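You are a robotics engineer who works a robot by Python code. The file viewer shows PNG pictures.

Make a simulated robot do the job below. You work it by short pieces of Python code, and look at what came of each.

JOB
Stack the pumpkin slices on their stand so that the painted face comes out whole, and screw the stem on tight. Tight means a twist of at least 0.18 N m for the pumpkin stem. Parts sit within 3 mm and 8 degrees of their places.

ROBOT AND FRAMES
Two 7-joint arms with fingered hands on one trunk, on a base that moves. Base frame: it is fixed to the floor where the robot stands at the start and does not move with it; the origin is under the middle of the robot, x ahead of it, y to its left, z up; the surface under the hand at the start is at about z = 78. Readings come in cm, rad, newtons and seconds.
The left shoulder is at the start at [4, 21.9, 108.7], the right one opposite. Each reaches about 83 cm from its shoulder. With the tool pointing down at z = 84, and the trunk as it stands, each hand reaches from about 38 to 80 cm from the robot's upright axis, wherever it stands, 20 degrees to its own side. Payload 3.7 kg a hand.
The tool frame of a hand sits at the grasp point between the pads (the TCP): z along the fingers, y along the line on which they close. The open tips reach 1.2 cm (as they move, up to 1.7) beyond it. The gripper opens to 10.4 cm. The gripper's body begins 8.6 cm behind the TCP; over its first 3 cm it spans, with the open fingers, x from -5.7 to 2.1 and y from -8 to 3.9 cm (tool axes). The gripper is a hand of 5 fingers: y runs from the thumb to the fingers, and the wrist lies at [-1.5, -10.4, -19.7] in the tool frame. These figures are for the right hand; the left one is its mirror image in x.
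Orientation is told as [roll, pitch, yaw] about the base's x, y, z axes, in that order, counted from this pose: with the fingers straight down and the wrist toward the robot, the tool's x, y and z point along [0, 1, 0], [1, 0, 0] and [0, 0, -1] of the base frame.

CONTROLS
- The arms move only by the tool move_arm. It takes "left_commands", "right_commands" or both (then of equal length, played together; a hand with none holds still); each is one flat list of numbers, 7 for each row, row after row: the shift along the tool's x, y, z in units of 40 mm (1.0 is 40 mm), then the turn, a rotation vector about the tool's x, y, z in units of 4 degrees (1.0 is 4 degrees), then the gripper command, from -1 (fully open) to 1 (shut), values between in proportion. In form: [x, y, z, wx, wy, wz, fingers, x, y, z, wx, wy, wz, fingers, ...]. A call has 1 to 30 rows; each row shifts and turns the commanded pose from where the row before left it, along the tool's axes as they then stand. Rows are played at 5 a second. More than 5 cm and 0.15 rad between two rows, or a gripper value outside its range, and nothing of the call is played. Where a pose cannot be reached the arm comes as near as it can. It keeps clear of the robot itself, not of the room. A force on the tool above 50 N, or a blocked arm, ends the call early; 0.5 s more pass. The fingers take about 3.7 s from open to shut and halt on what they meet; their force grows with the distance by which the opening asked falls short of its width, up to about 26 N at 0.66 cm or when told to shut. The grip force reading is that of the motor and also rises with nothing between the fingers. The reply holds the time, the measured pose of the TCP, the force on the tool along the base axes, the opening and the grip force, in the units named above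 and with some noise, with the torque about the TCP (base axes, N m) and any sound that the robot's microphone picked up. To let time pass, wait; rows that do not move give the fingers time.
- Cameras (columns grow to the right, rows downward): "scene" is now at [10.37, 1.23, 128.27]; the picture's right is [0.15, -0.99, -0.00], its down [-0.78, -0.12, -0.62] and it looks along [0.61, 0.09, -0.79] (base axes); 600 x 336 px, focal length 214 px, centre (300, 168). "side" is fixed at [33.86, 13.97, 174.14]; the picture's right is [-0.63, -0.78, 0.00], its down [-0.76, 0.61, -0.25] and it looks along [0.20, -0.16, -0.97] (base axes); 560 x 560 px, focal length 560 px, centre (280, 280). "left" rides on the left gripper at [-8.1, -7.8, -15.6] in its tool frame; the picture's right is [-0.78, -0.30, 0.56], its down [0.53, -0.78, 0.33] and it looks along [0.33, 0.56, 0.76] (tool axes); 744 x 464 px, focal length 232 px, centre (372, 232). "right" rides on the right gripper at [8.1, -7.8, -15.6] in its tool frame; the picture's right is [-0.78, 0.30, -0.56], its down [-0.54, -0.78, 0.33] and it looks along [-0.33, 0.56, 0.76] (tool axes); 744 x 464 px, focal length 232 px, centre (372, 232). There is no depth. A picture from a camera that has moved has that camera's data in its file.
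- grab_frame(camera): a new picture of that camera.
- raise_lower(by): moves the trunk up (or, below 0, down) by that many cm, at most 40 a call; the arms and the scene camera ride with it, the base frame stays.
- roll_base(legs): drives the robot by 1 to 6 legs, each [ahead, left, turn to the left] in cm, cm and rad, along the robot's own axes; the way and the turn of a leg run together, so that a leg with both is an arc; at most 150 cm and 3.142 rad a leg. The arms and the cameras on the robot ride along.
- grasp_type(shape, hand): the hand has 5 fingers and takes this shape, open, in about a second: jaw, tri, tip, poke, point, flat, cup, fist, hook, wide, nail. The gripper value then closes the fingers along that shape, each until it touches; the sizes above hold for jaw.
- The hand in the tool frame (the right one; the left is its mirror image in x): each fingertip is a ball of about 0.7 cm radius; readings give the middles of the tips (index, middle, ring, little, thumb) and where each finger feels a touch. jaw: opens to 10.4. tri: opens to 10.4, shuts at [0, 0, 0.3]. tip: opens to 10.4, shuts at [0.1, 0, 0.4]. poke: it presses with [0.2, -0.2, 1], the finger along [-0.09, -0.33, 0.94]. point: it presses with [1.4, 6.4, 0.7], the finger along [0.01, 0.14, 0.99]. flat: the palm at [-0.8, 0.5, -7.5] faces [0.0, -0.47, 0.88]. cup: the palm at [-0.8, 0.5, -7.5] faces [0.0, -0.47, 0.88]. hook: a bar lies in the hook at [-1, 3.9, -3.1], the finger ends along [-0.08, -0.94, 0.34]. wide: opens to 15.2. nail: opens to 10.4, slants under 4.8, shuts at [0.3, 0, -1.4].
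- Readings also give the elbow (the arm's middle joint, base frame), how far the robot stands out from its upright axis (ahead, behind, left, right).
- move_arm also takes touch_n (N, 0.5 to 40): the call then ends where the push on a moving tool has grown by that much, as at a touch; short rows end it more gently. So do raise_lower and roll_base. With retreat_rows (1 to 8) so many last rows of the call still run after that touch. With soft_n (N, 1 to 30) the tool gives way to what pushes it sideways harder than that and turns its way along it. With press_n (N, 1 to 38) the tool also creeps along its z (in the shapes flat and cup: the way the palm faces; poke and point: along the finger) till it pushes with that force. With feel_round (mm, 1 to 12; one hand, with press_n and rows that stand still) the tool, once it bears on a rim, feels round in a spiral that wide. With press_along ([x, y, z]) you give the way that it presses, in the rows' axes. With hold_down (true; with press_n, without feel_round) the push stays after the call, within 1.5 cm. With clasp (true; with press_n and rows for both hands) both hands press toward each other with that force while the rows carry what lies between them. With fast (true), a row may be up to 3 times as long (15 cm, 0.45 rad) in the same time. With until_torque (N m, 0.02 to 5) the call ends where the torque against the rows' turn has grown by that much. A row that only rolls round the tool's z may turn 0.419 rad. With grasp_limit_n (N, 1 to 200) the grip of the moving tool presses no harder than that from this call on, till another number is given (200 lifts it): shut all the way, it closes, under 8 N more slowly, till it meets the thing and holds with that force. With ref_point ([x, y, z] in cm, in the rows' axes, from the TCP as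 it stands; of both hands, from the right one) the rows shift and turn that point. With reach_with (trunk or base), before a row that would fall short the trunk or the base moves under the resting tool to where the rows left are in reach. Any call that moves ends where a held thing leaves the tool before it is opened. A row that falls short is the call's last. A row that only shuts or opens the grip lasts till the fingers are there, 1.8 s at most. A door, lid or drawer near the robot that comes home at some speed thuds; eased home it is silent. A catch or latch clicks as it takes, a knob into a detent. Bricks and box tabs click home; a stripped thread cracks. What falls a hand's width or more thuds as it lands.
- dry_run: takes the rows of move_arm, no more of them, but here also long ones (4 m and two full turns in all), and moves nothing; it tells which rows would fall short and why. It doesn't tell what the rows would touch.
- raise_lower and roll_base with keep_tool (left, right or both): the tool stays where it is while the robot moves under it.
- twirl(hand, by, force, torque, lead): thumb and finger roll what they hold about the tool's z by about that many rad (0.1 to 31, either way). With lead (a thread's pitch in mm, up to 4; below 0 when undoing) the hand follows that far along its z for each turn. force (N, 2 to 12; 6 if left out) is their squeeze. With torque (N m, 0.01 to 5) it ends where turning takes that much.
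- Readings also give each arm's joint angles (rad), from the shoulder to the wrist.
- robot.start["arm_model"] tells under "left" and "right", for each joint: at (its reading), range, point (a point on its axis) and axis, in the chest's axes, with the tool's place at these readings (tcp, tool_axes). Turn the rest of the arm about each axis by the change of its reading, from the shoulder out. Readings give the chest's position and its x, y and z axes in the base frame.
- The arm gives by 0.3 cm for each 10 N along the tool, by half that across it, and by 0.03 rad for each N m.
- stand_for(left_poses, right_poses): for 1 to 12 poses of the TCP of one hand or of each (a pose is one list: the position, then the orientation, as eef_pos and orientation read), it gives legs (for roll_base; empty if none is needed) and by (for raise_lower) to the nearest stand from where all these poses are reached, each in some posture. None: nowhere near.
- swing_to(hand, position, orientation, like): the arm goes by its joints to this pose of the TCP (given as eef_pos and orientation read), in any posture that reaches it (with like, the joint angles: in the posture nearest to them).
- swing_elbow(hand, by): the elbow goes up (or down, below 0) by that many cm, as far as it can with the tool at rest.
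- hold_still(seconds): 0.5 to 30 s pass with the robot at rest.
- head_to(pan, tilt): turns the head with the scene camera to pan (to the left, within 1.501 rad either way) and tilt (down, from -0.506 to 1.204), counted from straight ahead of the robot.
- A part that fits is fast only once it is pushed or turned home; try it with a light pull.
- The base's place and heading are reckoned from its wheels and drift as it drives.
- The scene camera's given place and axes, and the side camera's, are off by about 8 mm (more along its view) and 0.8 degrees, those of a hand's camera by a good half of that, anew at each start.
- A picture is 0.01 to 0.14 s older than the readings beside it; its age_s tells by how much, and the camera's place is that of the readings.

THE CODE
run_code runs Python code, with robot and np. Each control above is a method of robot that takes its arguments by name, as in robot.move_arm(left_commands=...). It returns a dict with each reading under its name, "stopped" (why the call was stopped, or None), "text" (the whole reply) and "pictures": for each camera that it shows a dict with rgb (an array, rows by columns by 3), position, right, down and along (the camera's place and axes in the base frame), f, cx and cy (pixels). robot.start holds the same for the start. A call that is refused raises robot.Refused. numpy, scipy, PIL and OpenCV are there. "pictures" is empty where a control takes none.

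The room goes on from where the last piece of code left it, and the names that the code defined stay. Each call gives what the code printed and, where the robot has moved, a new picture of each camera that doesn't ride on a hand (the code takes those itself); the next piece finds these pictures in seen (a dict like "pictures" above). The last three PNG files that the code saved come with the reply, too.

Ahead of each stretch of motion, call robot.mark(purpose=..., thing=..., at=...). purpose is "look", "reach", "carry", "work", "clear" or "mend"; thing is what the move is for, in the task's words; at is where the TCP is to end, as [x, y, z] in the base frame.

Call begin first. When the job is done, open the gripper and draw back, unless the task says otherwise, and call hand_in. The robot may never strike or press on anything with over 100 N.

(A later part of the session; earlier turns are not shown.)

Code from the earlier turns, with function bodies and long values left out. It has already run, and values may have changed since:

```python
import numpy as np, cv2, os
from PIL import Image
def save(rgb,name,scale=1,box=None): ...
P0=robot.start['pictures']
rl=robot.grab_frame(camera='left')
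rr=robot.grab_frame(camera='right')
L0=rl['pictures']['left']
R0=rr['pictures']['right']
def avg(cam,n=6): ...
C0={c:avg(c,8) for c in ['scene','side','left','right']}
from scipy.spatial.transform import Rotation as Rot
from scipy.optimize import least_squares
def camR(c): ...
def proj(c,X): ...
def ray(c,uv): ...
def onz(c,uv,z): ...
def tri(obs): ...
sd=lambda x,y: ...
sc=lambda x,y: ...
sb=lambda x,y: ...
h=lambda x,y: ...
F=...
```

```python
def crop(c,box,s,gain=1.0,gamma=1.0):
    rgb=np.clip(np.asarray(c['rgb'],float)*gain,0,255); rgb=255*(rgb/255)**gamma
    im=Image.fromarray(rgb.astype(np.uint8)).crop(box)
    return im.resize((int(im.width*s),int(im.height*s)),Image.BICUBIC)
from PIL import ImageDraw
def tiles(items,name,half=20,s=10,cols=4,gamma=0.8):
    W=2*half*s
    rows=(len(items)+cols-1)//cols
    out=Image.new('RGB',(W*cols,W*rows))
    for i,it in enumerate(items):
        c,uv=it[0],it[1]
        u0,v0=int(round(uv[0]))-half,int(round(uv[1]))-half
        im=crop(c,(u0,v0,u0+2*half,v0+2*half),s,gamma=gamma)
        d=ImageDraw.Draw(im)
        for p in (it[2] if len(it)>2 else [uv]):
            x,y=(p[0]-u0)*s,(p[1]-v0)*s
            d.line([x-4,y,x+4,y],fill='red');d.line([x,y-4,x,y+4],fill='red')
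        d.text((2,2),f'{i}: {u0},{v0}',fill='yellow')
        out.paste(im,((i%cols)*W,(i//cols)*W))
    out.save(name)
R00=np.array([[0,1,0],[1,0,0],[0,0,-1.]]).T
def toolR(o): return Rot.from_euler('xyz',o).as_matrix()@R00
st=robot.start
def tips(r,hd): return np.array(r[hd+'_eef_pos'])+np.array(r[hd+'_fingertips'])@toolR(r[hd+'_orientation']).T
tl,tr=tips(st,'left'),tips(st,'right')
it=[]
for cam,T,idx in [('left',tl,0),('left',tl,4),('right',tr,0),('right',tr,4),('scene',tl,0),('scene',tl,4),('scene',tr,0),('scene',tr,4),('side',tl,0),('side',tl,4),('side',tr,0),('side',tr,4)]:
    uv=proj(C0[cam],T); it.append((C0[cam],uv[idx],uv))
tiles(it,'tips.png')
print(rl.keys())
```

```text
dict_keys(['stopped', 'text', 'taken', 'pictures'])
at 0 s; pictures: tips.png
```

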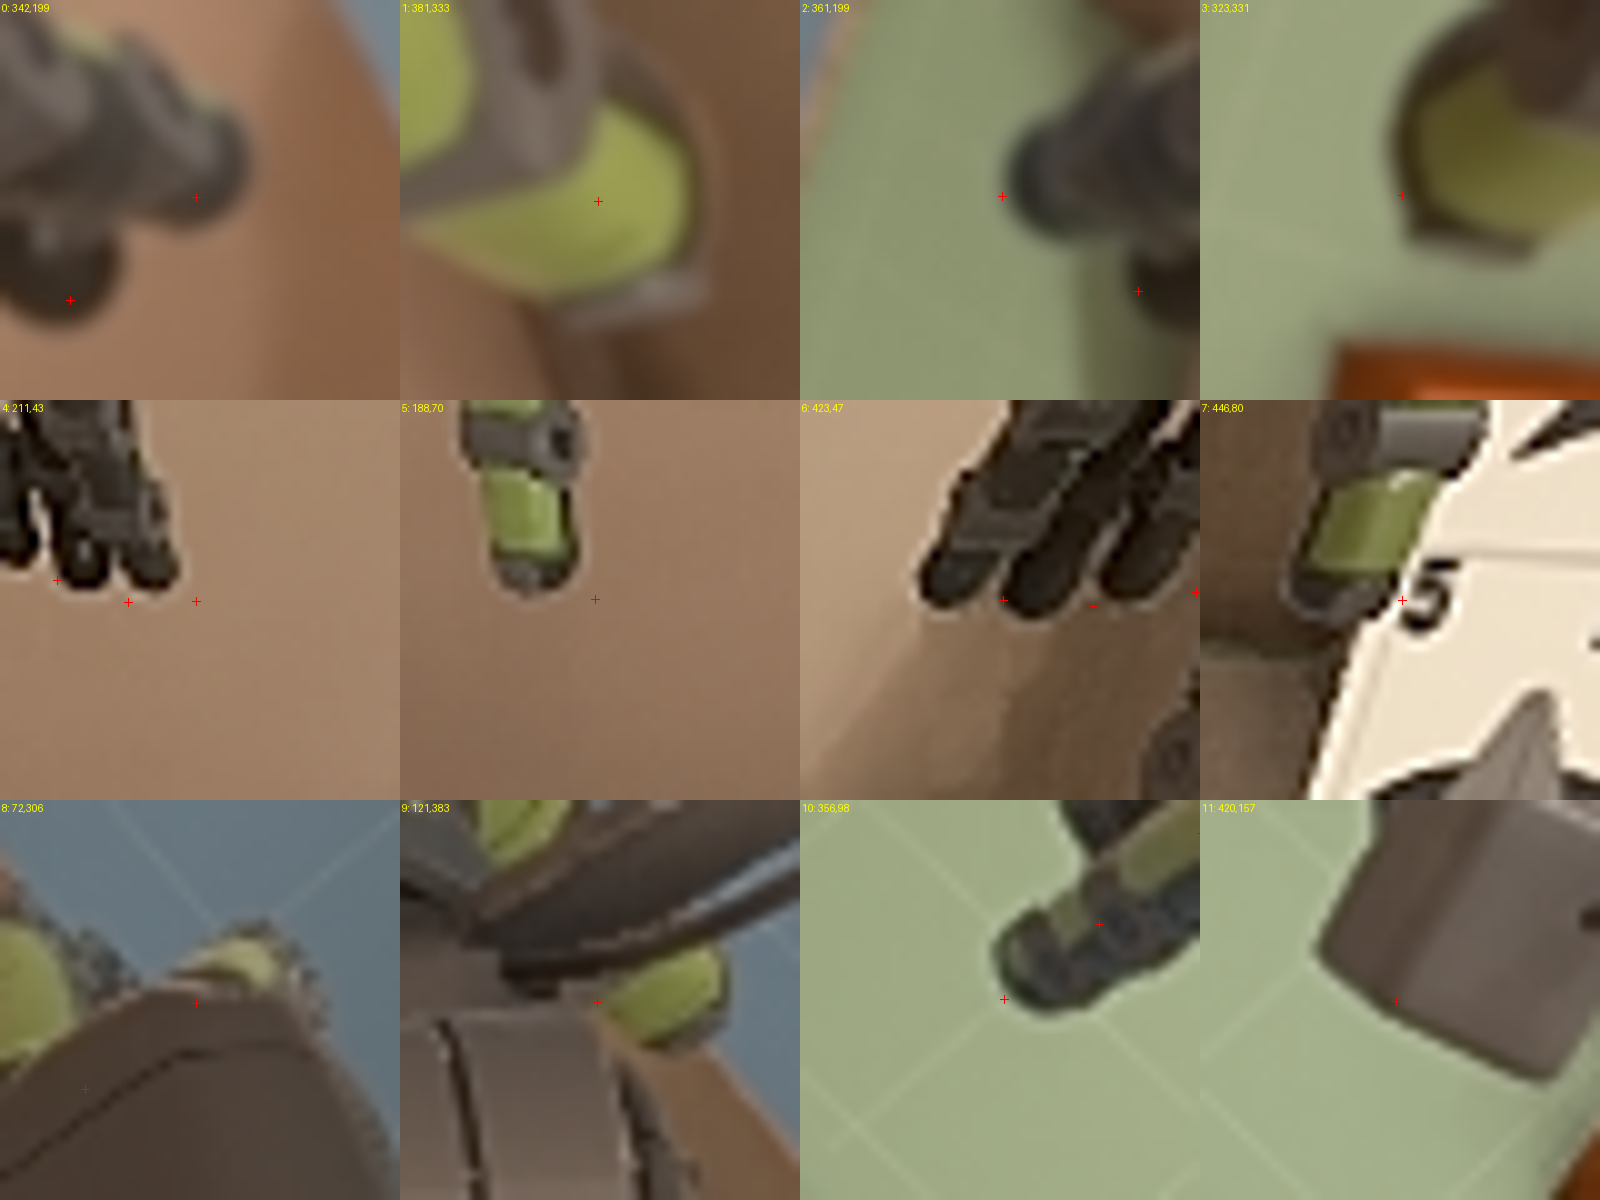

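```python
l5=lambda x,y:(420+x/5,140+y/5); r5=lambda x,y:(x/5,30+y/5); r5b=lambda x,y:(x/5,250+y/5)
VIEWS={c+'0':(c,C0[c]) for c in C0}
def corr(cam,c,P):
    o=np.array([P[f'{cam}_{i}'] for i in range(6)]); R=camR(c)
    R2=R@Rot.from_rotvec(o[3:]).as_matrix()
    q=dict(c); q['position']=np.asarray(c['position'])+R@o[:3]; q['right'],q['down'],q['along']=R2.T; return q
P={f'{c}_{i}':0. for c in C0 for i in range(6)}
PRI={}
for c in C0:
    s=0.55 if c in('left','right') else 1
    for i in range(6): PRI[f'{c}_{i}']=(0,s*[0.6,0.6,1.0,.012,.012,.012][i])
PTS=[] # (view, fn(P)->X, uv, sigma)
def fixed(X): X=np.array(X); return lambda P:X
for v,T,i,uv,s in [('left0',tl,0,(360.5,215.5),1),('left0',tl,1,(347.8,225.5),1),('left0',tl,4,(401,352),2.5),
  ('right0',tr,0,(387.8,216.6),1),('right0',tr,1,(400,225.8),1),('right0',tr,4,(354,345),2.5),
  ('scene0',tl,0,(226.2,59.5),.6),('scene0',tl,1,(219.4,59.6),.6),('scene0',tl,2,(212.3,57.2),.6),('scene0',tl,4,(201.5,85.8),1),
  ('scene0',tr,0,(437.5,65),.6),('scene0',tr,1,(446.1,65.9),.6),('scene0',tr,2,(456,64.3),.6),('scene0',tr,4,(459.8,97.5),1.2),
  ('side0',tr,0,(380.4,114.3),.8),('side0',tl,4,(147.5,402),1.5)]:
    PTS.append((v,fixed(T[i]),np.array(uv),s))
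P.update(zt=78,zb=79,hole=0.9)
init={'A':(47.6,11.6,85),'B':(49.2,-3.5,84),'C':(33,17.8,85),'D':(34,3.5,85),'E':(35.8,-11.8,84),'tip':(65.3,14,91.8),'stem':(75.3,-12.4,82.7)}
for k,X in init.items(): P[k+'x'],P[k+'y'],P[k+'z']=X
def pt(k,z=None): return lambda P:np.array([P[k+'x'],P[k+'y'],P[z or k+'z']])
F['A']['left']=l5(787,706);F['B']['right']=r5(806,1126);F['E']['right']=r5b(722,724)
F['stem']['right']=r5(1541,725);F['tip']['right']=r5(513,100);F['tip']['left']=l5(207,140)
F['bFR']['right']=r5(1281,1214);F['bFL']['left']=l5(287,817)
F['B']['left']=l5(1582,300)
for k in init:
    for c,uv in F[k].items(): PTS.append((c+'0',pt(k),np.array(uv),1.0 if k=='tip' or (k,c)==('B','left') else .4))
for k,z,X in [('bFR','zb',(53.8,-14.7)),('bFL','zb',(50.5,22.8)),('tFL','zt',(84.3,31.4))]:
    P[k+'x'],P[k+'y']=X
    for c,uv in F[k].items(): PTS.append((c+'0',pt(k,z),np.array(uv),.6))
PRI['zt']=(78,0.6);PRI['hole']=(0.9,0.2)
EDG=[] # (view, fn(P)->Nx3, target uv, normals, sigma)
def solve(P,free=None,verbose=True,pts=None,edg=None):
    pts=PTS if pts is None else pts; edg=EDG if edg is None else edg
    keys=list(P) if free is None else free
    used={e[0] for e in pts}|{e[0] for e in edg}
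    def res(x):
        Q=dict(P);Q.update(zip(keys,x))
        cams={v:vcam(v,Q) for v in used}
        r=[(proj(cams[v],fn(Q))[0]-uv)/s for v,fn,uv,s in pts]
        r+=[((proj(cams[v],fn(Q))-uv)*n).sum(1)/s for v,fn,uv,n,s in edg]
        r.append([(Q[k]-PRI[k][0])/PRI[k][1] for k in keys if k in PRI])
        return np.concatenate(r)
    o=least_squares(res,[P[k] for k in keys],loss='soft_l1',x_scale='jac')
    Q=dict(P);Q.update(zip(keys,o.x))
    sdv=dict(zip(keys,np.sqrt(np.diag(np.linalg.pinv(o.jac.T@o.jac)))))
    if verbose: print('rms',np.sqrt(np.mean(o.fun**2)),len(o.fun)); print(', '.join(f'{k}={Q[k]:.3f}±{sdv[k]:.3f}' for k in keys))
    return Q
def vcam(v,Q):
    q=corr(VIEWS[v][0],VIEWS[v][1],Q)
    if v+'_0' in Q: q=corr(v,q,Q)
    return q
P=solve(P)
for v,fn,uv,s in PTS: print(v,np.round(proj(vcam(v,P),fn(P))[0]-uv,1),end='; ')
```

```text
rms 0.4570844705329575 122
scene_0=0.757±0.271, scene_1=0.707±0.261, scene_2=0.008±0.145, scene_3=0.001±0.005, scene_4=0.009±0.004, scene_5=-0.006±0.002, side_0=-0.487±0.419, side_1=0.129±0.404, side_2=-0.123±0.205, side_3=-0.003±0.005, side_4=-0.003±0.005, side_5=0.007±0.003, left_0=0.102±0.117, left_1=0.254±0.121, left_2=0.289±0.181, left_3=-0.002±0.005, left_4=-0.001±0.004, left_5=0.010±0.003, right_0=-0.614±0.140, right_1=0.177±0.120, right_2=-0.627±0.198, right_3=-0.002±0.004, right_4=0.001±0.005, right_5=-0.001±0.003, zt=78.006±0.374, zb=78.810±0.327, hole=0.900±0.200, Ax=47.956±0.142, Ay=11.544±0.083, Az=83.656±0.251, Bx=48.867±0.147, By=-3.450±0.075, Bz=83.588±0.234, Cx=33.559±0.139, Cy=18.222±0.125, Cz=83.673±0.301, Dx=34.464±0.135, Dy=3.242±0.103, Dz=83.569±0.304, Ex=35.349±0.134, Ey=-11.737±0.101, Ez=83.478±0.273, tipx=65.355±0.217, tipy=14.265±0.112, tipz=91.174±0.251, stemx=75.439±0.278, stemy=-12.589±0.123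, stemz=81.893±0.310, bFRx=53.451±0.195, bFRy=-14.694±0.117, bFLx=51.156±0.181, bFLy=23.245±0.130, tFLx=84.616±0.380, tFLy=31.737±0.224
left0 [-0.1 -0.1]; left0 [0.1 0.5]; left0 [ 0.2 -1.4]; right0 [-0.7  0.1]; right0 [0.2 0.2]; right0 [-1.2 -2.1]; scene0 [-0.2  0. ]; scene0 [-0.2  0. ]; scene0 [-0.2  0.1]; scene0 [ 0.6 -0.1]; scene0 [0.  0.1]; scene0 [ 0.3 -0.2]; scene0 [0.6 0.1]; scene0 [-0.5 -0.2]; side0 [-0.   0.3]; side0 [-0.2 -1. ]; side0 [-0.1  0. ]; scene0 [ 0.2 -0. ]; left0 [0. 0.]; side0 [ 0.  -0.1]; scene0 [-0. -0.]; right0 [-0.1  0.1]; left0 [-0.2 -0.3]; side0 [-0.   0.1]; scene0 [ 0.2 -0.1]; side0 [-0.  0.]; scene0 [ 0. -0.]; side0 [ 0.  -0.1]; scene0 [-0.3  0. ]; right0 [0.  0.1]; side0 [0.3 0.5]; scene0 [-0.2  0.4]; left0 [-0.2 -0.3]; right0 [ 0.2 -0.1]; side0 [-0.1  0. ]; scene0 [-0.2  0.1]; left0 [0.2 0.1]; right0 [ 0.3 -0.2]; side0 [ 0.3 -0.3]; scene0 [-0.3 -0.1]; right0 [-0.2 -0.1]; side0 [-0.1  0.2]; scene0 [0.1 0.2]; left0 [ 0.1 -0.2]; side0 [ 0.2 -0.3]; scene0 [-0.1  0. ]; left0 [-0.6  0.2]; right0 [-0.   0.1];
at 0 s; pictures: none, as the robot has not moved
```

```python
from scipy.ndimage import map_coordinates, gaussian_filter1d
def samp(c,uv,order=3):
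    im=np.asarray(c['rgb'],float); sh=uv.shape[:-1]; uv=uv.reshape(-1,2)
    return np.stack([map_coordinates(im[...,k],[uv[:,1]-.5,uv[:,0]-.5],order=order,cval=0) for k in range(3)],-1).reshape(*sh,3)
def rect(c,ctr,z,half=8,n=320):
    g=(np.arange(n)+.5)/n*2*half-half
    X=np.stack(np.broadcast_arrays(ctr[0]-g[:,None],ctr[1]-g[None,:],z),-1)
    return np.clip(samp(c,proj(c,X.reshape(-1,3)).reshape(n,n,2)),0,255)
rows=[]
for v in ['side0','scene0','left0','right0']:
    rows.append(np.hstack([rect(vcam(v,P),(P[k+'x'],P[k+'y']),83.6) for k in 'ABCDE']))
save(np.vstack(rows),'rect.png')
```

```text
at 0 s; pictures: rect.png
```

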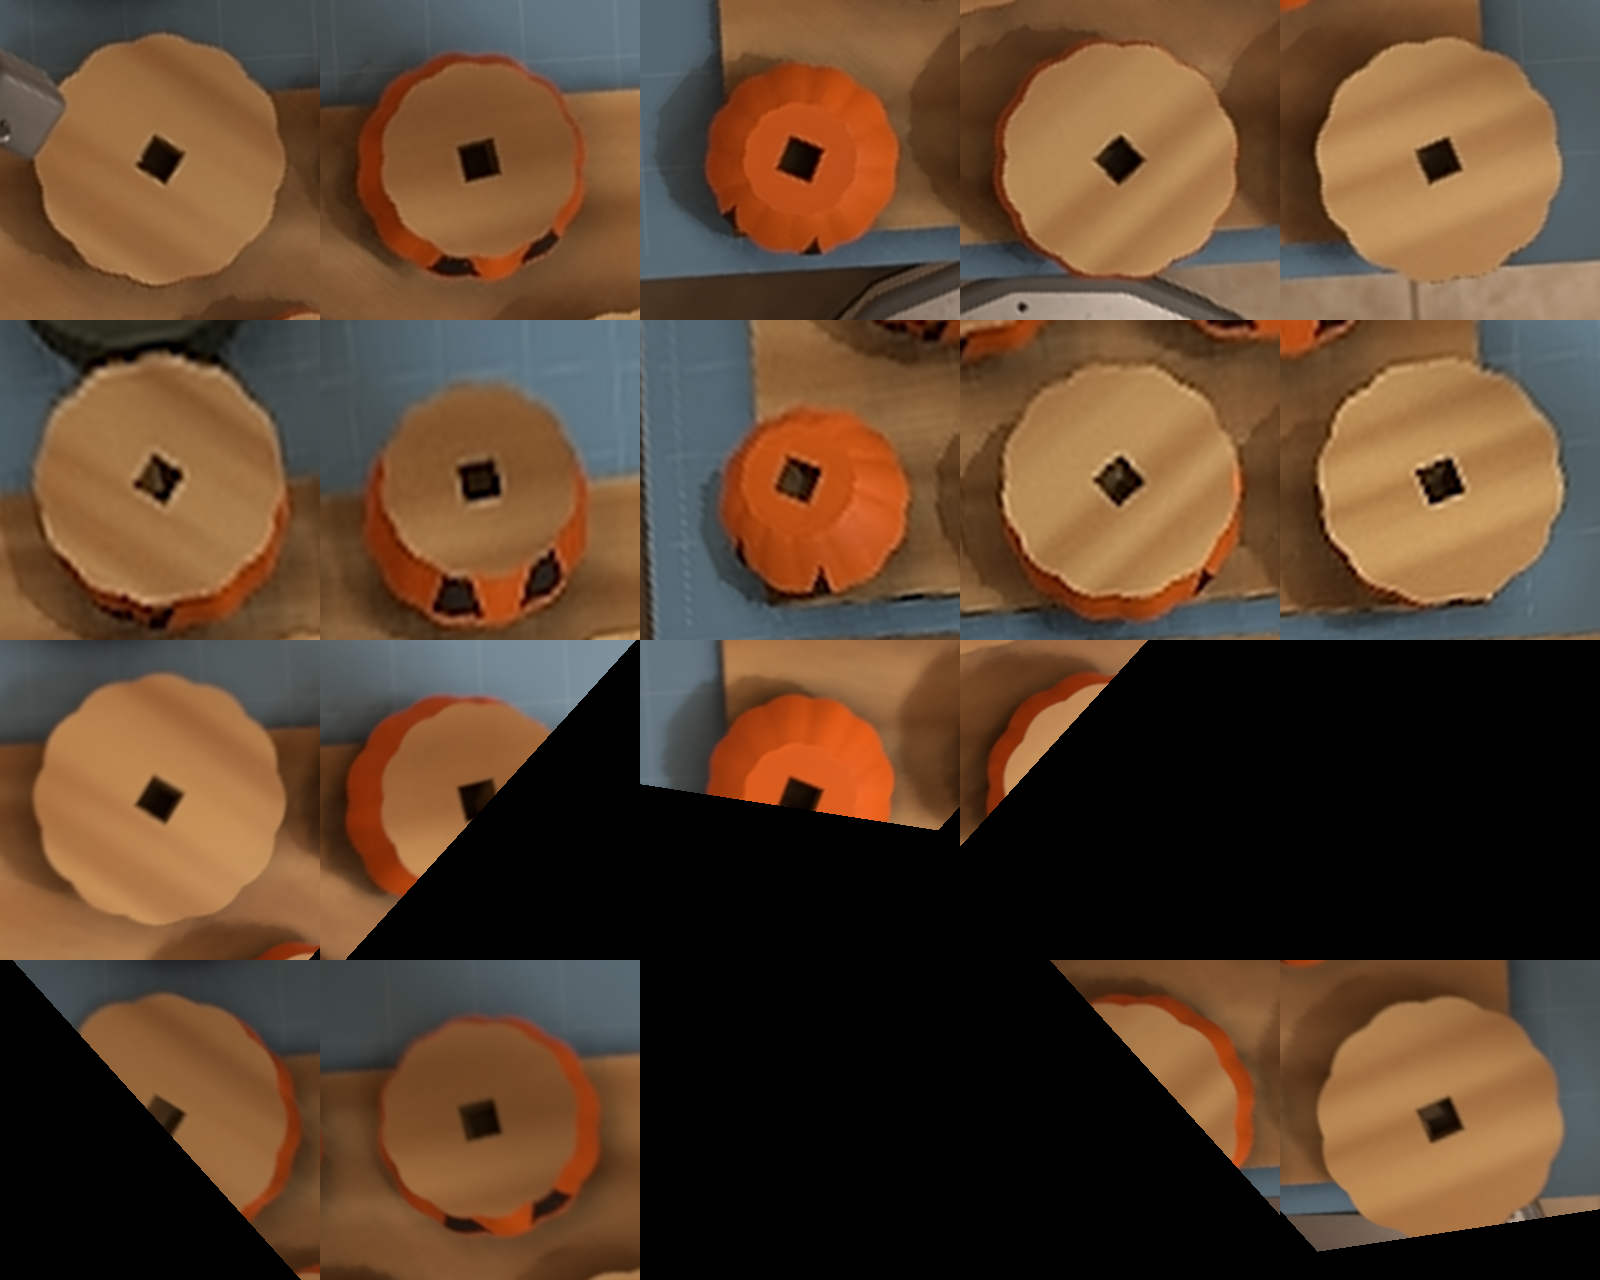

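```python
rad=np.radians
for k,a,R in zip('ABCDE',[-32,12,-19,39,21],[6.27,4.95,2.8,5.9,6.1]): P[k+'a']=rad(a);P[k+'R']=R
P['lobe']=0.045
def sq(cx,cy,z,a,hh,n=4,sides=range(4),m=0.6):
    out=[]
    for s in sides:
        t=np.linspace(-m,m,n)*hh; b=a+s*np.pi/2
        out.append(np.c_[cx+hh*np.cos(b)-t*np.sin(b),cy+hh*np.sin(b)+t*np.cos(b),np.full(n,z)])
    return np.vstack(out)
def rimc(cx,cy,z,a,R,lobe,th):
    r=R*(1-lobe*(1-np.abs(np.cos(6*th))))
    return np.c_[cx+r*np.cos(th+a),cy+r*np.sin(th+a),np.full(len(th),z)]
def find_edges(c,X,X2,w=2.5,mode='col',minG=6):
    # X points, X2 points a bit farther along the curve
    uv=proj(c,X);t=proj(c,X2)-uv;t/=np.linalg.norm(t,axis=1)[:,None];n=np.c_[t[:,1],-t[:,0]]
    s=np.arange(-w,w+.01,.1)
    pr=samp(c,uv[:,None]+s[None,:,None]*n[:,None])
    g=np.linalg.norm(gaussian_filter1d(pr,4,axis=1,order=1,mode='nearest'),axis=2)*10
    j=g.argmax(1);H,W=c['rgb'].shape[:2]
    ok=(j>5)&(j<len(s)-6)&(g.max(1)>minG)&(uv[:,0]>w+2)&(uv[:,0]<W-w-2)&(uv[:,1]>w+2)&(uv[:,1]<H-w-2)
    return uv+s[j][:,None]*n,n,ok
def addE(lst,v,fn,P,sig=0.4,w=2.5,minG=6):
    c=vcam(v,P); uv,n,ok=find_edges(c,fn(P,0),fn(P,1e-3),w,minG=minG)
    if ok.sum(): lst.append((v,(lambda Q,fn=fn,ok=ok:fn(Q,0)[ok]),uv[ok],n[ok],sig))
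    return ok.sum()
def seg(a,b,n,e,m=0.2):
    t=np.linspace(m,1-m,n)[:,None]+e; return a*(1-t)+b*t
def sqc(cx,cy,z,a,hh): return np.array([[cx+hh*2**.5*np.cos(a+np.pi/4+i*np.pi/2),cy+hh*2**.5*np.sin(a+np.pi/4+i*np.pi/2),z] for i in range(4)])
def holef(k):
    def f(P,e):
        c=sqc(P[k+'x'],P[k+'y'],P[k+'z'],P[k+'a'],P['hole']);return np.vstack([seg(c[i],c[(i+1)%4],4,e,.25) for i in range(4)])
    return f
TH=(np.arange(48)+.5)/48*2*np.pi
def rimf(k,th=TH): return lambda P,e:rimc(P[k+'x'],P[k+'y'],P[k+'z'],P[k+'a'],P[k+'R'],P['lobe'],th+e)
# post corners by hand
P.update(Sx=65.35,Sy=14.27,Sz=79.6,Sa=0.,SR=7.2,post=0.8,pz=89.5)
def pc(i,z): return lambda P:sqc(P['Sx'],P['Sy'],P[z],P['Sa'],P['post'])[i]
# corner idx: 0:(+,+) 1:(-,+) 2:(-,-) 3:(+,-)
n0=len(PTS)
for v,i,z,uv in [('right0',1,'Sz',r5(571,428)),('right0',2,'Sz',r5(644,470)),('right0',3,'Sz',r5(691,438)),('right0',1,'pz',r5(464,157)),('right0',2,'pz',r5(555,212)),('right0',3,'pz',r5(612,180)),
   ('left0',1,'Sz',l5(287,345)),('left0',2,'Sz',l5(331,314)),('left0',0,'pz',l5(180,180)),('left0',1,'pz',l5(215,210)),('left0',2,'pz',l5(270,172)),
   ('side0',1,'Sz',sd(236,661)),('side0',2,'Sz',sd(267,634))]:
    PTS.append((v,pc(i,z),np.array(uv),.7))
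for it in range(2):
    EDG.clear()
    for v in ['side0','scene0','left0','right0']:
        for k in 'ABCDE':
            addE(EDG,v,holef(k),P)
            if k!='C': addE(EDG,v,rimf(k),P,0.6)
    P=solve(P,verbose=it==1)
print({k:np.degrees(P[k+'a']).round(1) for k in 'ABCDES'})
```

```text
rms 0.5606924625083128 971
scene_0=0.654±0.195, scene_1=0.882±0.179, scene_2=0.132±0.106, scene_3=0.004±0.003, scene_4=0.011±0.003, scene_5=-0.006±0.002, side_0=-0.595±0.331, side_1=-0.196±0.347, side_2=-0.171±0.146, side_3=-0.007±0.004, side_4=-0.001±0.004, side_5=0.007±0.002, left_0=0.069±0.091, left_1=0.243±0.093, left_2=0.226±0.130, left_3=-0.003±0.003, left_4=0.001±0.003, left_5=0.010±0.002, right_0=-0.553±0.106, right_1=0.097±0.088, right_2=-0.714±0.147, right_3=-0.006±0.003, right_4=-0.002±0.003, right_5=-0.000±0.002, zt=78.093±0.250, zb=79.059±0.281, hole=0.895±0.005, Ax=47.902±0.103, Ay=11.530±0.054, Az=83.740±0.138, Bx=48.752±0.105, By=-3.415±0.051, Bz=83.782±0.138, Cx=33.521±0.095, Cy=18.195±0.080, Cz=83.790±0.155, Dx=34.376±0.089, Dy=3.265±0.068, Dz=83.776±0.146, Ex=35.238±0.098, Ey=-11.662±0.075, Ez=83.764±0.151, tipx=65.261±0.174, tipy=14.238±0.106, tipz=91.289±0.195, stemx=75.243±0.205, stemy=-12.541±0.118, stemz=82.066±0.231, bFRx=53.277±0.161, bFRy=-14.625±0.107, bFLx=51.046±0.143, bFLy=23.189±0.106, tFLx=84.475±0.261, tFLy=31.665±0.182, Aa=-0.554±0.006, AR=6.290±0.019, Ba=0.234±0.009, BR=4.999±0.016, Ca=-0.386±0.028, CR=-239922.362±0.000, Da=0.754±0.007, DR=5.926±0.019, Ea=0.406±0.007, ER=6.173±0.020, lobe=0.044±0.002, Sx=65.265±0.145, Sy=14.233±0.073, Sz=80.038±0.190, Sa=0.066±0.029, SR=-13421.742±0.000, post=0.900±0.021, pz=89.391±0.149
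{'A': np.float64(-31.8), 'B': np.float64(13.4), 'C': np.float64(-22.1), 'D': np.float64(43.2), 'E': np.float64(23.3), 'S': np.float64(3.8)}
at 0 s; pictures: none, as the robot has not moved
```

```python
P['CR']=2.8;P['SR']=7.2;P['post']=0.82
PRI['CR']=(2.8,1);PRI['SR']=(7.2,1)
del PTS[n0:]
def vedge(i): return lambda P,e:seg(pc(i,'Sz')(P),pc(i,'pz')(P),12,e,.12)
def hedge(i,j,z): return lambda P,e:seg(pc(i,z)(P),pc(j,z)(P),4,e,.25)
def discf(th): return lambda P,e:rimc(P['Sx'],P['Sy'],P['Sz'],0,P['SR'],0,th+e)
def discb(th): return lambda P,e:rimc(P['Sx'],P['Sy'],P['zt'],0,P['SR'],0,th+e)
def sil(c,P):
    cs=sqc(P['Sx'],P['Sy'],85,P['Sa'],P['post'])[:,:2]-c['position'][:2]
    m=cs.mean(0); a=np.arctan2(m[0]*cs[:,1]-m[1]*cs[:,0],cs@m); return int(a.argmin()),int(a.argmax())
def standE(lst,v,P):
    c=vcam(v,P)
    for i in sil(c,P): addE(lst,v,vedge(i),P,.5,2)
    az=np.arctan2(P['Sy']-c['position'][1],P['Sx']-c['position'][0])
    addE(lst,v,discf(az+np.linspace(-1.5,1.5,24)),P,.5)
for v,i,z,uv in [('right0',1,'pz',r5(464,157)),('right0',2,'pz',r5(555,212)),('right0',3,'pz',r5(612,180)),('left0',1,'pz',l5(215,210))]: PTS.append((v,pc(i,z),np.array(uv),1))
E0=list(EDG)
for it in range(3):
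    EDG[:]=E0
    for v in ['side0','scene0','left0','right0']: standE(EDG,v,P)
    addE(EDG,'right0',vedge(2),P,.5,2,3);addE(EDG,'right0',hedge(1,2,'Sz'),P,.5,2,3);addE(EDG,'right0',hedge(2,3,'Sz'),P,.5,2,3)
    for v in ['side0','scene0','left0']: addE(EDG,v,hedge(1,2,'Sz'),P,.5,2,3)
    addE(EDG,'right0',discb(rad(np.linspace(170,300,14))),P,.6,2.5,3)
    P=solve(P,verbose=it==2)
print(np.degrees(P['Sa']))
def overlay(c,curves,box,s,gamma=0.8):
    im=crop(c,box,s,gamma=gamma);d=ImageDraw.Draw(im)
    for X in curves:
        uv=(proj(c,X)-box[:2])*s
        if len(uv)==1: d.ellipse([uv[0,0]-2,uv[0,1]-2,uv[0,0]+2,uv[0,1]+2],outline='cyan')
        else: d.line([tuple(p) for p in uv],fill='cyan')
    return im
def postcurves(P):
    a=sqc(P['Sx'],P['Sy'],P['Sz'],P['Sa'],P['post']);b=sqc(P['Sx'],P['Sy'],P['pz'],P['Sa'],P['post'])
    return [a[[0,1,2,3,0]],b[[0,1,2,3,0]]]+[np.array([a[i],b[i]]) for i in range(4)]+[discf(np.linspace(0,6.3,80))(P,0),np.array([[P['Sx'],P['Sy'],P['tipz']]])]
def cat(ims,name):
    out=Image.new('RGB',(sum(i.width for i in ims),max(i.height for i in ims)));x=0
    for i in ims: out.paste(i,(x,0));x+=i.width
    out.save(name)
def around(c,X,hf):
    u,v=np.round(proj(c,X)[0]).astype(int);return (u-hf,v-hf,u+hf,v+hf)
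cat([overlay(vcam(v,P),postcurves(P),around(vcam(v,P),[P['Sx'],P['Sy'],85],hf),s) for v,hf,s in [('right0',45,8),('left0',30,8),('side0',24,10)]],'post.png')
# unwrap sides
Rb={'E':5,'A':6.17,'D':6.29,'B':5.93,'C':5.0}
ims=[]
c=vcam('scene0',P);cur=[]
for k in 'ABCDE':
    th=np.linspace(0,2*np.pi,145)
    cur+=[rimc(P[k+'x'],P[k+'y'],P[k+'z']-2.0,P[k+'a'],Rb[k],P['lobe'],th)]
overlay(c,cur,(210,130,400,245),8).save('sc.png')
overlay(vcam('side0',P),cur,(190,240,450,490),5).save('sd.png')
```

```text
rms 0.6061064431402927 1188
scene_0=0.720±0.171, scene_1=0.798±0.142, scene_2=0.123±0.101, scene_3=0.003±0.003, scene_4=0.009±0.003, scene_5=-0.007±0.002, side_0=-0.705±0.249, side_1=-0.281±0.286, side_2=-0.143±0.143, side_3=-0.008±0.003, side_4=0.000±0.003, side_5=0.006±0.002, left_0=0.087±0.077, left_1=0.265±0.079, left_2=0.194±0.112, left_3=-0.002±0.003, left_4=0.000±0.003, left_5=0.010±0.002, right_0=-0.606±0.083, right_1=0.198±0.075, right_2=-0.828±0.123, right_3=-0.003±0.002, right_4=0.001±0.002, right_5=0.001±0.002, zt=78.068±0.175, zb=79.040±0.280, hole=0.894±0.005, Ax=47.898±0.098, Ay=11.528±0.053, Az=83.763±0.137, Bx=48.752±0.100, By=-3.414±0.051, Bz=83.802±0.138, Cx=33.520±0.089, Cy=18.186±0.079, Cz=83.802±0.150, Dx=34.379±0.084, Dy=3.257±0.068, Dz=83.790±0.143, Ex=35.248±0.093, Ey=-11.667±0.077, Ez=83.788±0.147, tipx=65.222±0.173, tipy=14.245±0.106, tipz=91.371±0.193, stemx=75.230±0.188, stemy=-12.525±0.100, stemz=82.116±0.202, bFRx=53.303±0.154, bFRy=-14.630±0.107, bFLx=51.043±0.136, bFLy=23.189±0.103, tFLx=84.481±0.226, tFLy=31.709±0.146, Aa=-0.554±0.006, AR=6.288±0.019, Ba=0.235±0.009, BR=4.998±0.017, Ca=-0.385±0.028, CR=2.800±1.000, Da=0.754±0.007, DR=5.926±0.020, Ea=0.406±0.007, ER=6.167±0.020, lobe=0.044±0.002, Sx=65.242±0.135, Sy=14.254±0.056, Sz=80.057±0.160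, Sa=0.060±0.011, SR=7.092±0.028, post=0.919±0.007, pz=89.487±0.151
3.444514767001024
at 0 s; pictures: post.png, sc.png, sd.png
```

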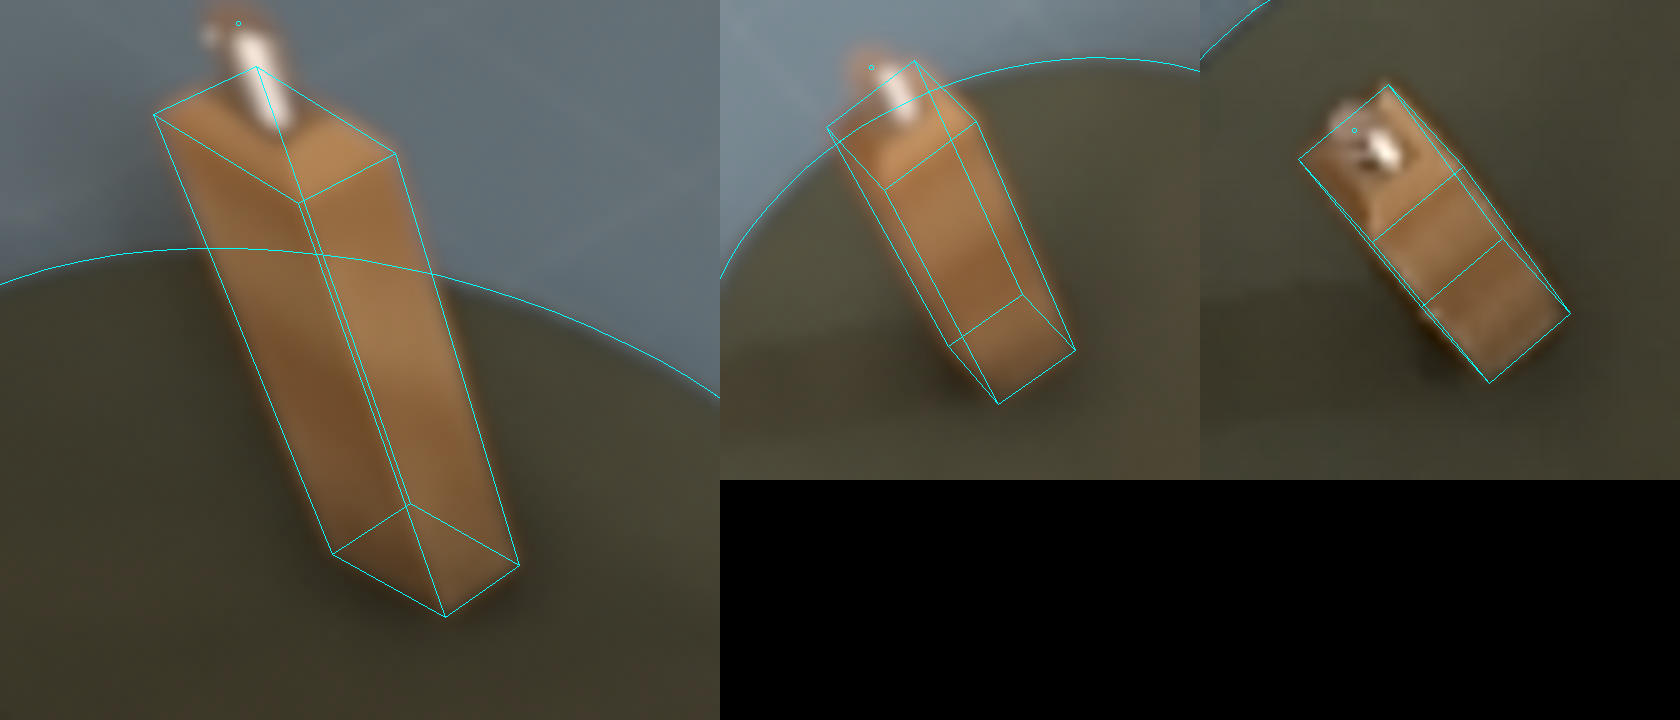

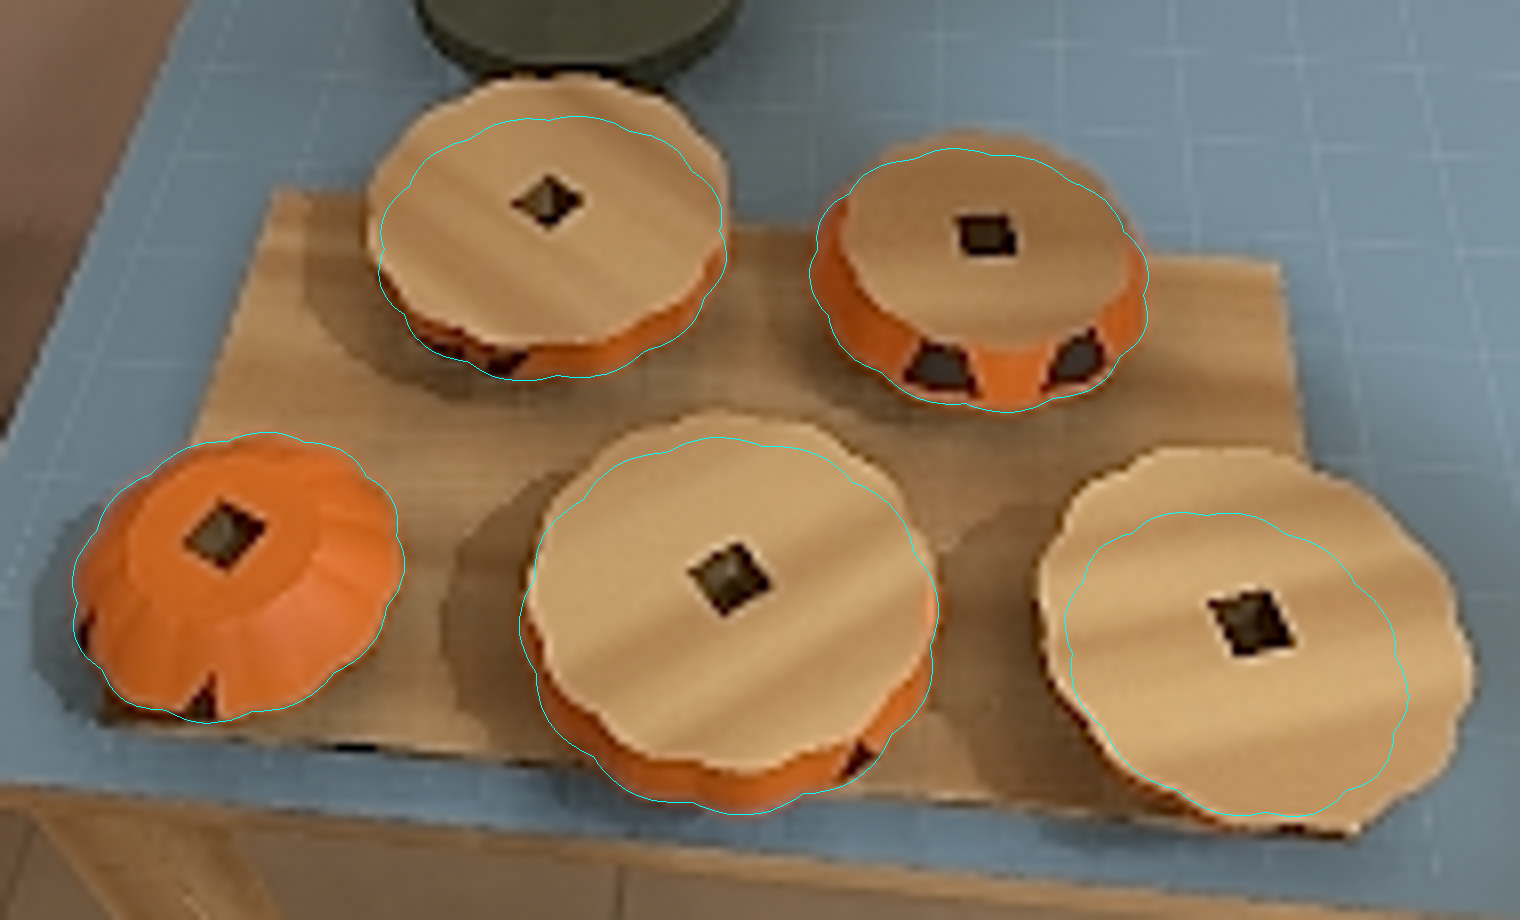

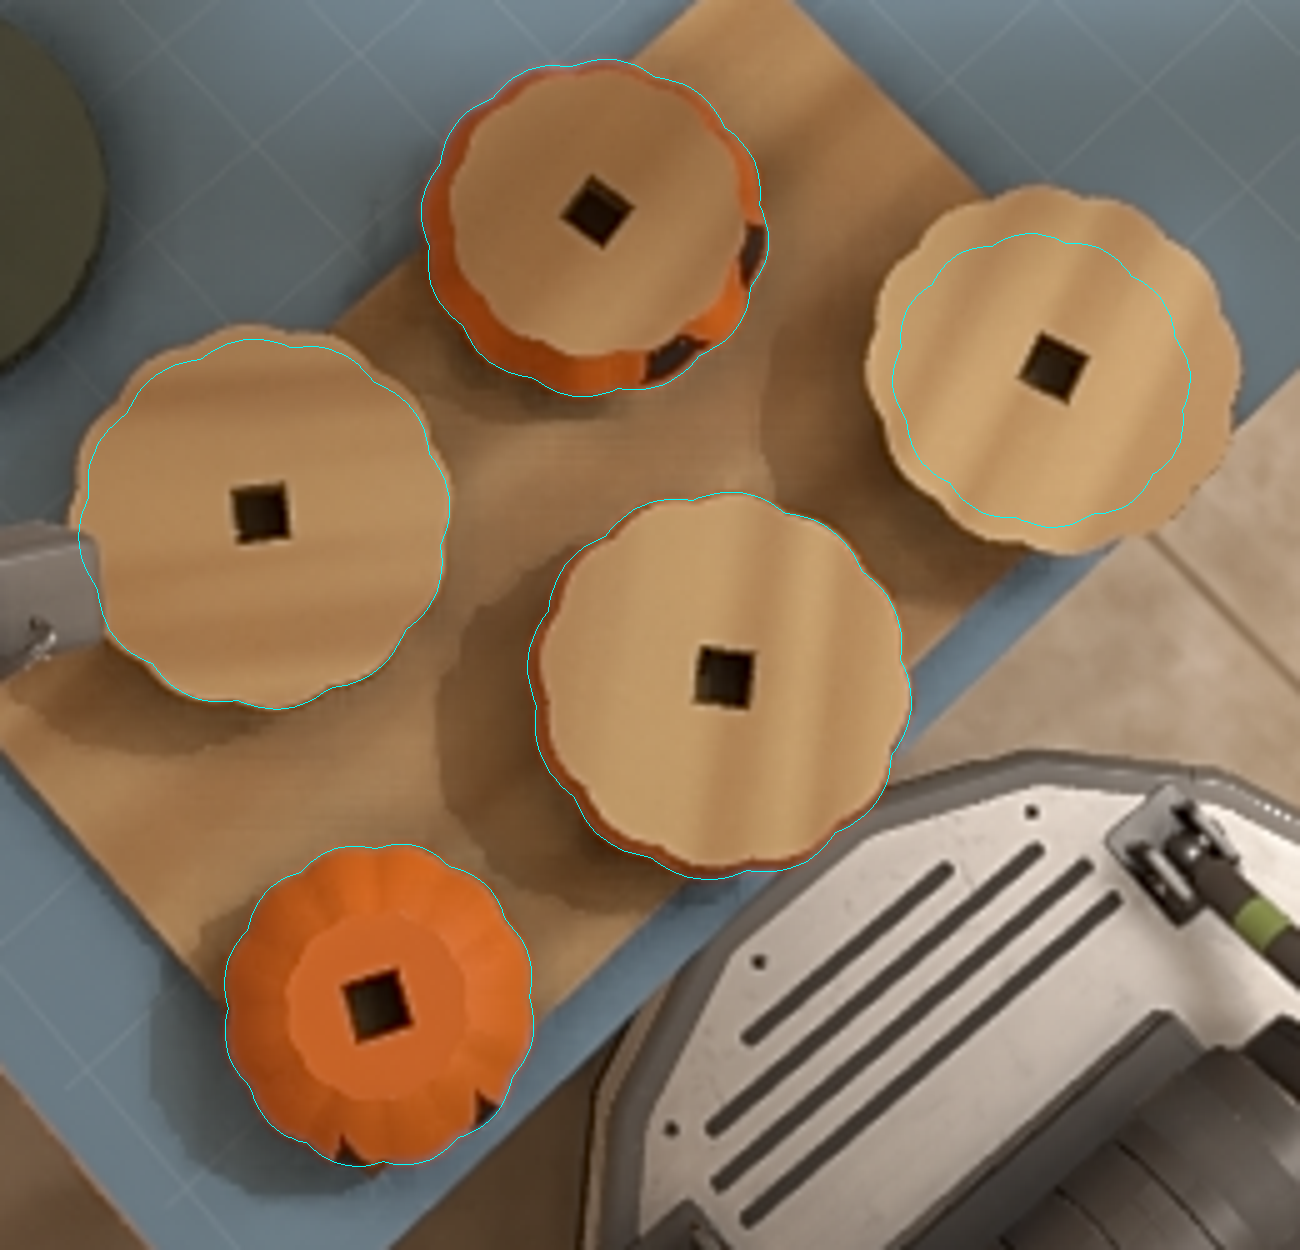

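```python
import pickle
LAST=robot.start
def pose(hd,r=None):
    r=r or LAST; return np.array(r[hd+'_eef_pos'],float),toolR(r[hd+'_orientation'])
def Ry(yaw,roll=0,pitch=0): return toolR([rad(roll),rad(pitch),rad(yaw)])
def rows_from(p,R,seq):
    out=[]
    for q,Q,g in seq:
        out+=list(R.T@(np.array(q)-p)/4)+list(np.degrees(Rot.from_matrix(R.T@Q).as_rotvec())/4)+[float(np.clip(g,-1,1))]
        p,R=np.array(q,float),Q
    return [float(x) for x in out]
def dry(hd,seq):
    return robot.dry_run(**{hd+'_commands':rows_from(*pose(hd),seq)})
S=np.array([P['Sx'],P['Sy']]);Sa=np.degrees(P['Sa'])
def trial(hd,k,yaw):
    c=[P[k+'x'],P[k+'y']];y2=yaw+Sa-np.degrees(P[k+'a'])
    return dry(hd,[([*c,92],Ry(yaw),-1),([*c,82],Ry(yaw),-1),([*c,92],Ry(yaw),-1),([*S,95],Ry(y2),-1),([*S,80.5],Ry(y2),-1)])
for hd,k,ys in [('left','E',[-21.7,-51.7,-81.7]),('right','E',[8.3,38.3,68.3]),('left','A',[-16.8,-46.8,-76.8]),('left','D',[-1.8,-31.8,-61.8]),('right','D',[58.2,88.2]),('left','B',[-1.6,-31.6]),('left','C',[-7,-37,-67])]:
    for y in ys: print(hd,k,y,trial(hd,k,y)['text'])
```

```text
left E -21.7 every row is in reach
left fingertips at the last pose, as now bent (base frame): [[69.1, 9.9, 80.3], [70.3, 11.1, 80.2], [71.5, 12.3, 80.6], [72.3, 13.7, 82.5], [60.8, 18.1, 80.4]]
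left E -51.7 every row is in reach
left fingertips at the last pose, as now bent (base frame): [[66.5, 8.5, 80.3], [68.1, 9.0, 80.2], [69.7, 9.4, 80.6], [71.1, 10.2, 82.5], [63.3, 19.8, 80.4]]
left E -81.7 left hand would fall short: row 4, 5 (row 4: the arm is stretched; short by 4.7 cm and 0.035 rad; no clear posture reaches the last pose from here; it does with the base 10.0 cm ahead and 0.0 to the left; it does with the tool turned by [0.297, -0.436, 0.0] rad about the base axes; with reach_with the robot looks for a place from which the rows are in reach)
left fingertips at the last pose, as now bent (base frame): [[63.4, 8.7, 80.3], [65.1, 8.2, 80.2], [66.7, 7.8, 80.6], [68.3, 7.8, 82.5], [66.4, 20.0, 80.4]]
right E 8.3 right hand would fall short: row 1, 2, 3, 4, 5 (row 1: joint 4 at its end (1 is at the shoulder); short by 0.5 cm and 0.0 rad; no clear posture reaches the last pose from here; it does with the base 10.0 cm ahead and 0.0 to the left; it does with the tool turned by [0.297, -0.436, 0.0] rad about the base axes; with reach_with the robot looks for a place from which the rows are in reach)
right fingertips at the last pose, as now bent (base frame): [[71.0, 13.6, 80.3], [70.8, 11.9, 80.2], [70.4, 10.3, 80.6], [69.9, 8.8, 82.5], [59.4, 15.4, 80.4]]
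right E 38.3 every row is in reach
right fingertips at the last pose, as now bent (base frame): [[70.5, 16.6, 80.3], [71.1, 15.0, 80.2], [71.7, 13.4, 80.6], [72.0, 11.9, 82.5], [59.6, 12.3, 80.4]]
right E 68.3 right hand would fall short: row 1, 2, 3, 4, 5 (row 1: joint 7 at its end (1 is at the shoulder); short by 1.0 cm and 0.087 rad; no clear posture reaches the last pose from here; it does with the base 10.0 cm ahead and 0.0 to the left; it does with the tool turned by [0.384, -0.349, 0.0] rad about the base axes; with reach_with the robot looks for a place from which the rows are in reach)
right fingertips at the last pose, as now bent (base frame): [[68.6, 18.9, 80.3], [69.9, 17.9, 80.2], [71.2, 16.7, 80.6], [72.2, 15.6, 82.5], [61.3, 9.8, 80.4]]
left A -16.8 every row is in reach
left fingertips at the last pose, as now bent (base frame): [[70.9, 15.5, 80.3], [70.5, 17.1, 80.2], [70.0, 18.8, 80.6], [69.3, 20.1, 82.5], [59.6, 12.4, 80.4]]
left A -46.8 every row is in reach
left fingertips at the last pose, as now bent (base frame): [[70.8, 12.5, 80.3], [71.2, 14.1, 80.2], [71.6, 15.8, 80.6], [71.6, 17.3, 82.5], [59.4, 15.4, 80.4]]
left A -76.8 every row is in reach
left fingertips at the last pose, as now bent (base frame): [[69.1, 9.9, 80.3], [70.3, 11.1, 80.2], [71.5, 12.3, 80.6], [72.3, 13.6, 82.5], [60.8, 18.1, 80.4]]
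left D -1.8 every row is in reach
left fingertips at the last pose, as now bent (base frame): [[69.1, 9.9, 80.3], [70.3, 11.1, 80.2], [71.5, 12.3, 80.6], [72.3, 13.7, 82.5], [60.8, 18.1, 80.4]]
left D -31.8 every row is in reach
left fingertips at the last pose, as now bent (base frame): [[66.5, 8.5, 80.3], [68.1, 9.0, 80.2], [69.7, 9.4, 80.6], [71.1, 10.2, 82.5], [63.3, 19.8, 80.4]]
left D -61.8 left hand would fall short: row 4, 5 (row 4: the arm is stretched; short by 3.2 cm and 0.07 rad; no clear posture reaches the last pose from here; it does with the base 10.0 cm ahead and 0.0 to the left; it does with the tool turned by [0.297, -0.436, 0.0] rad about the base axes; with reach_with the robot looks for a place from which the rows are in reach)
left fingertips at the last pose, as now bent (base frame): [[63.4, 8.7, 80.3], [65.1, 8.2, 80.2], [66.7, 7.8, 80.6], [68.3, 7.8, 82.5], [66.4, 20.0, 80.4]]
right D 58.2 every row is in reach
right fingertips at the last pose, as now bent (base frame): [[70.5, 16.6, 80.3], [71.1, 15.0, 80.2], [71.7, 13.4, 80.6], [72.0, 11.9, 82.5], [59.6, 12.3, 80.4]]
right D 88.2 right hand would fall short: row 1, 2, 3, 4, 5 (row 1: joint 7 at its end (1 is at the shoulder); short by 3.8 cm and 0.175 rad; no clear posture reaches the last pose from here; it does with the base 10.0 cm ahead and 0.0 to the left; it does with the tool turned by [0.384, -0.349, 0.0] rad about the base axes; with reach_with the robot looks for a place from which the rows are in reach)
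right fingertips at the last pose, as now bent (base frame): [[68.6, 18.9, 80.3], [69.9, 17.9, 80.2], [71.2, 16.7, 80.6], [72.2, 15.6, 82.5], [61.3, 9.8, 80.4]]
left B -1.6 every row is in reach
left fingertips at the last pose, as now bent (base frame): [[70.8, 12.5, 80.3], [71.2, 14.1, 80.2], [71.6, 15.8, 80.6], [71.6, 17.3, 82.5], [59.4, 15.4, 80.4]]
left B -31.6 every row is in reach
left fingertips at the last pose, as now bent (base frame): [[69.1, 9.9, 80.3], [70.3, 11.1, 80.2], [71.5, 12.3, 80.6], [72.3, 13.7, 82.5], [60.8, 18.2, 80.4]]
left C -7 left hand would fall short: row 1, 2, 3 (row 1: joint 4 at its end (1 is at the shoulder); short by 3.8 cm and 0.017 rad; another posture of the arm reaches the last pose; with reach_with the robot looks for a place from which the rows are in reach)
left fingertips at the last pose, as now bent (base frame): [[70.9, 15.5, 80.3], [70.4, 17.1, 80.2], [70.0, 18.8, 80.6], [69.2, 20.1, 82.5], [59.6, 12.4, 80.4]]
left C -37 left hand would fall short: row 2, 3 (row 2: joint 4 at its end (1 is at the shoulder); short by 10.0 cm and 0.0 rad; another posture of the arm reaches the last pose; with reach_with the robot looks for a place from which the rows are in reach)
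left fingertips at the last pose, as now bent (base frame): [[70.8, 12.5, 80.3], [71.2, 14.1, 80.2], [71.6, 15.8, 80.6], [71.6, 17.3, 82.5], [59.4, 15.4, 80.4]]
left C -67 every row is in reach
left fingertips at the last pose, as now bent (base frame): [[69.1, 9.9, 80.3], [70.3, 11.1, 80.2], [71.5, 12.3, 80.6], [72.3, 13.7, 82.5], [60.8, 18.1, 80.4]]
at 0 s; pictures: scene, side
```

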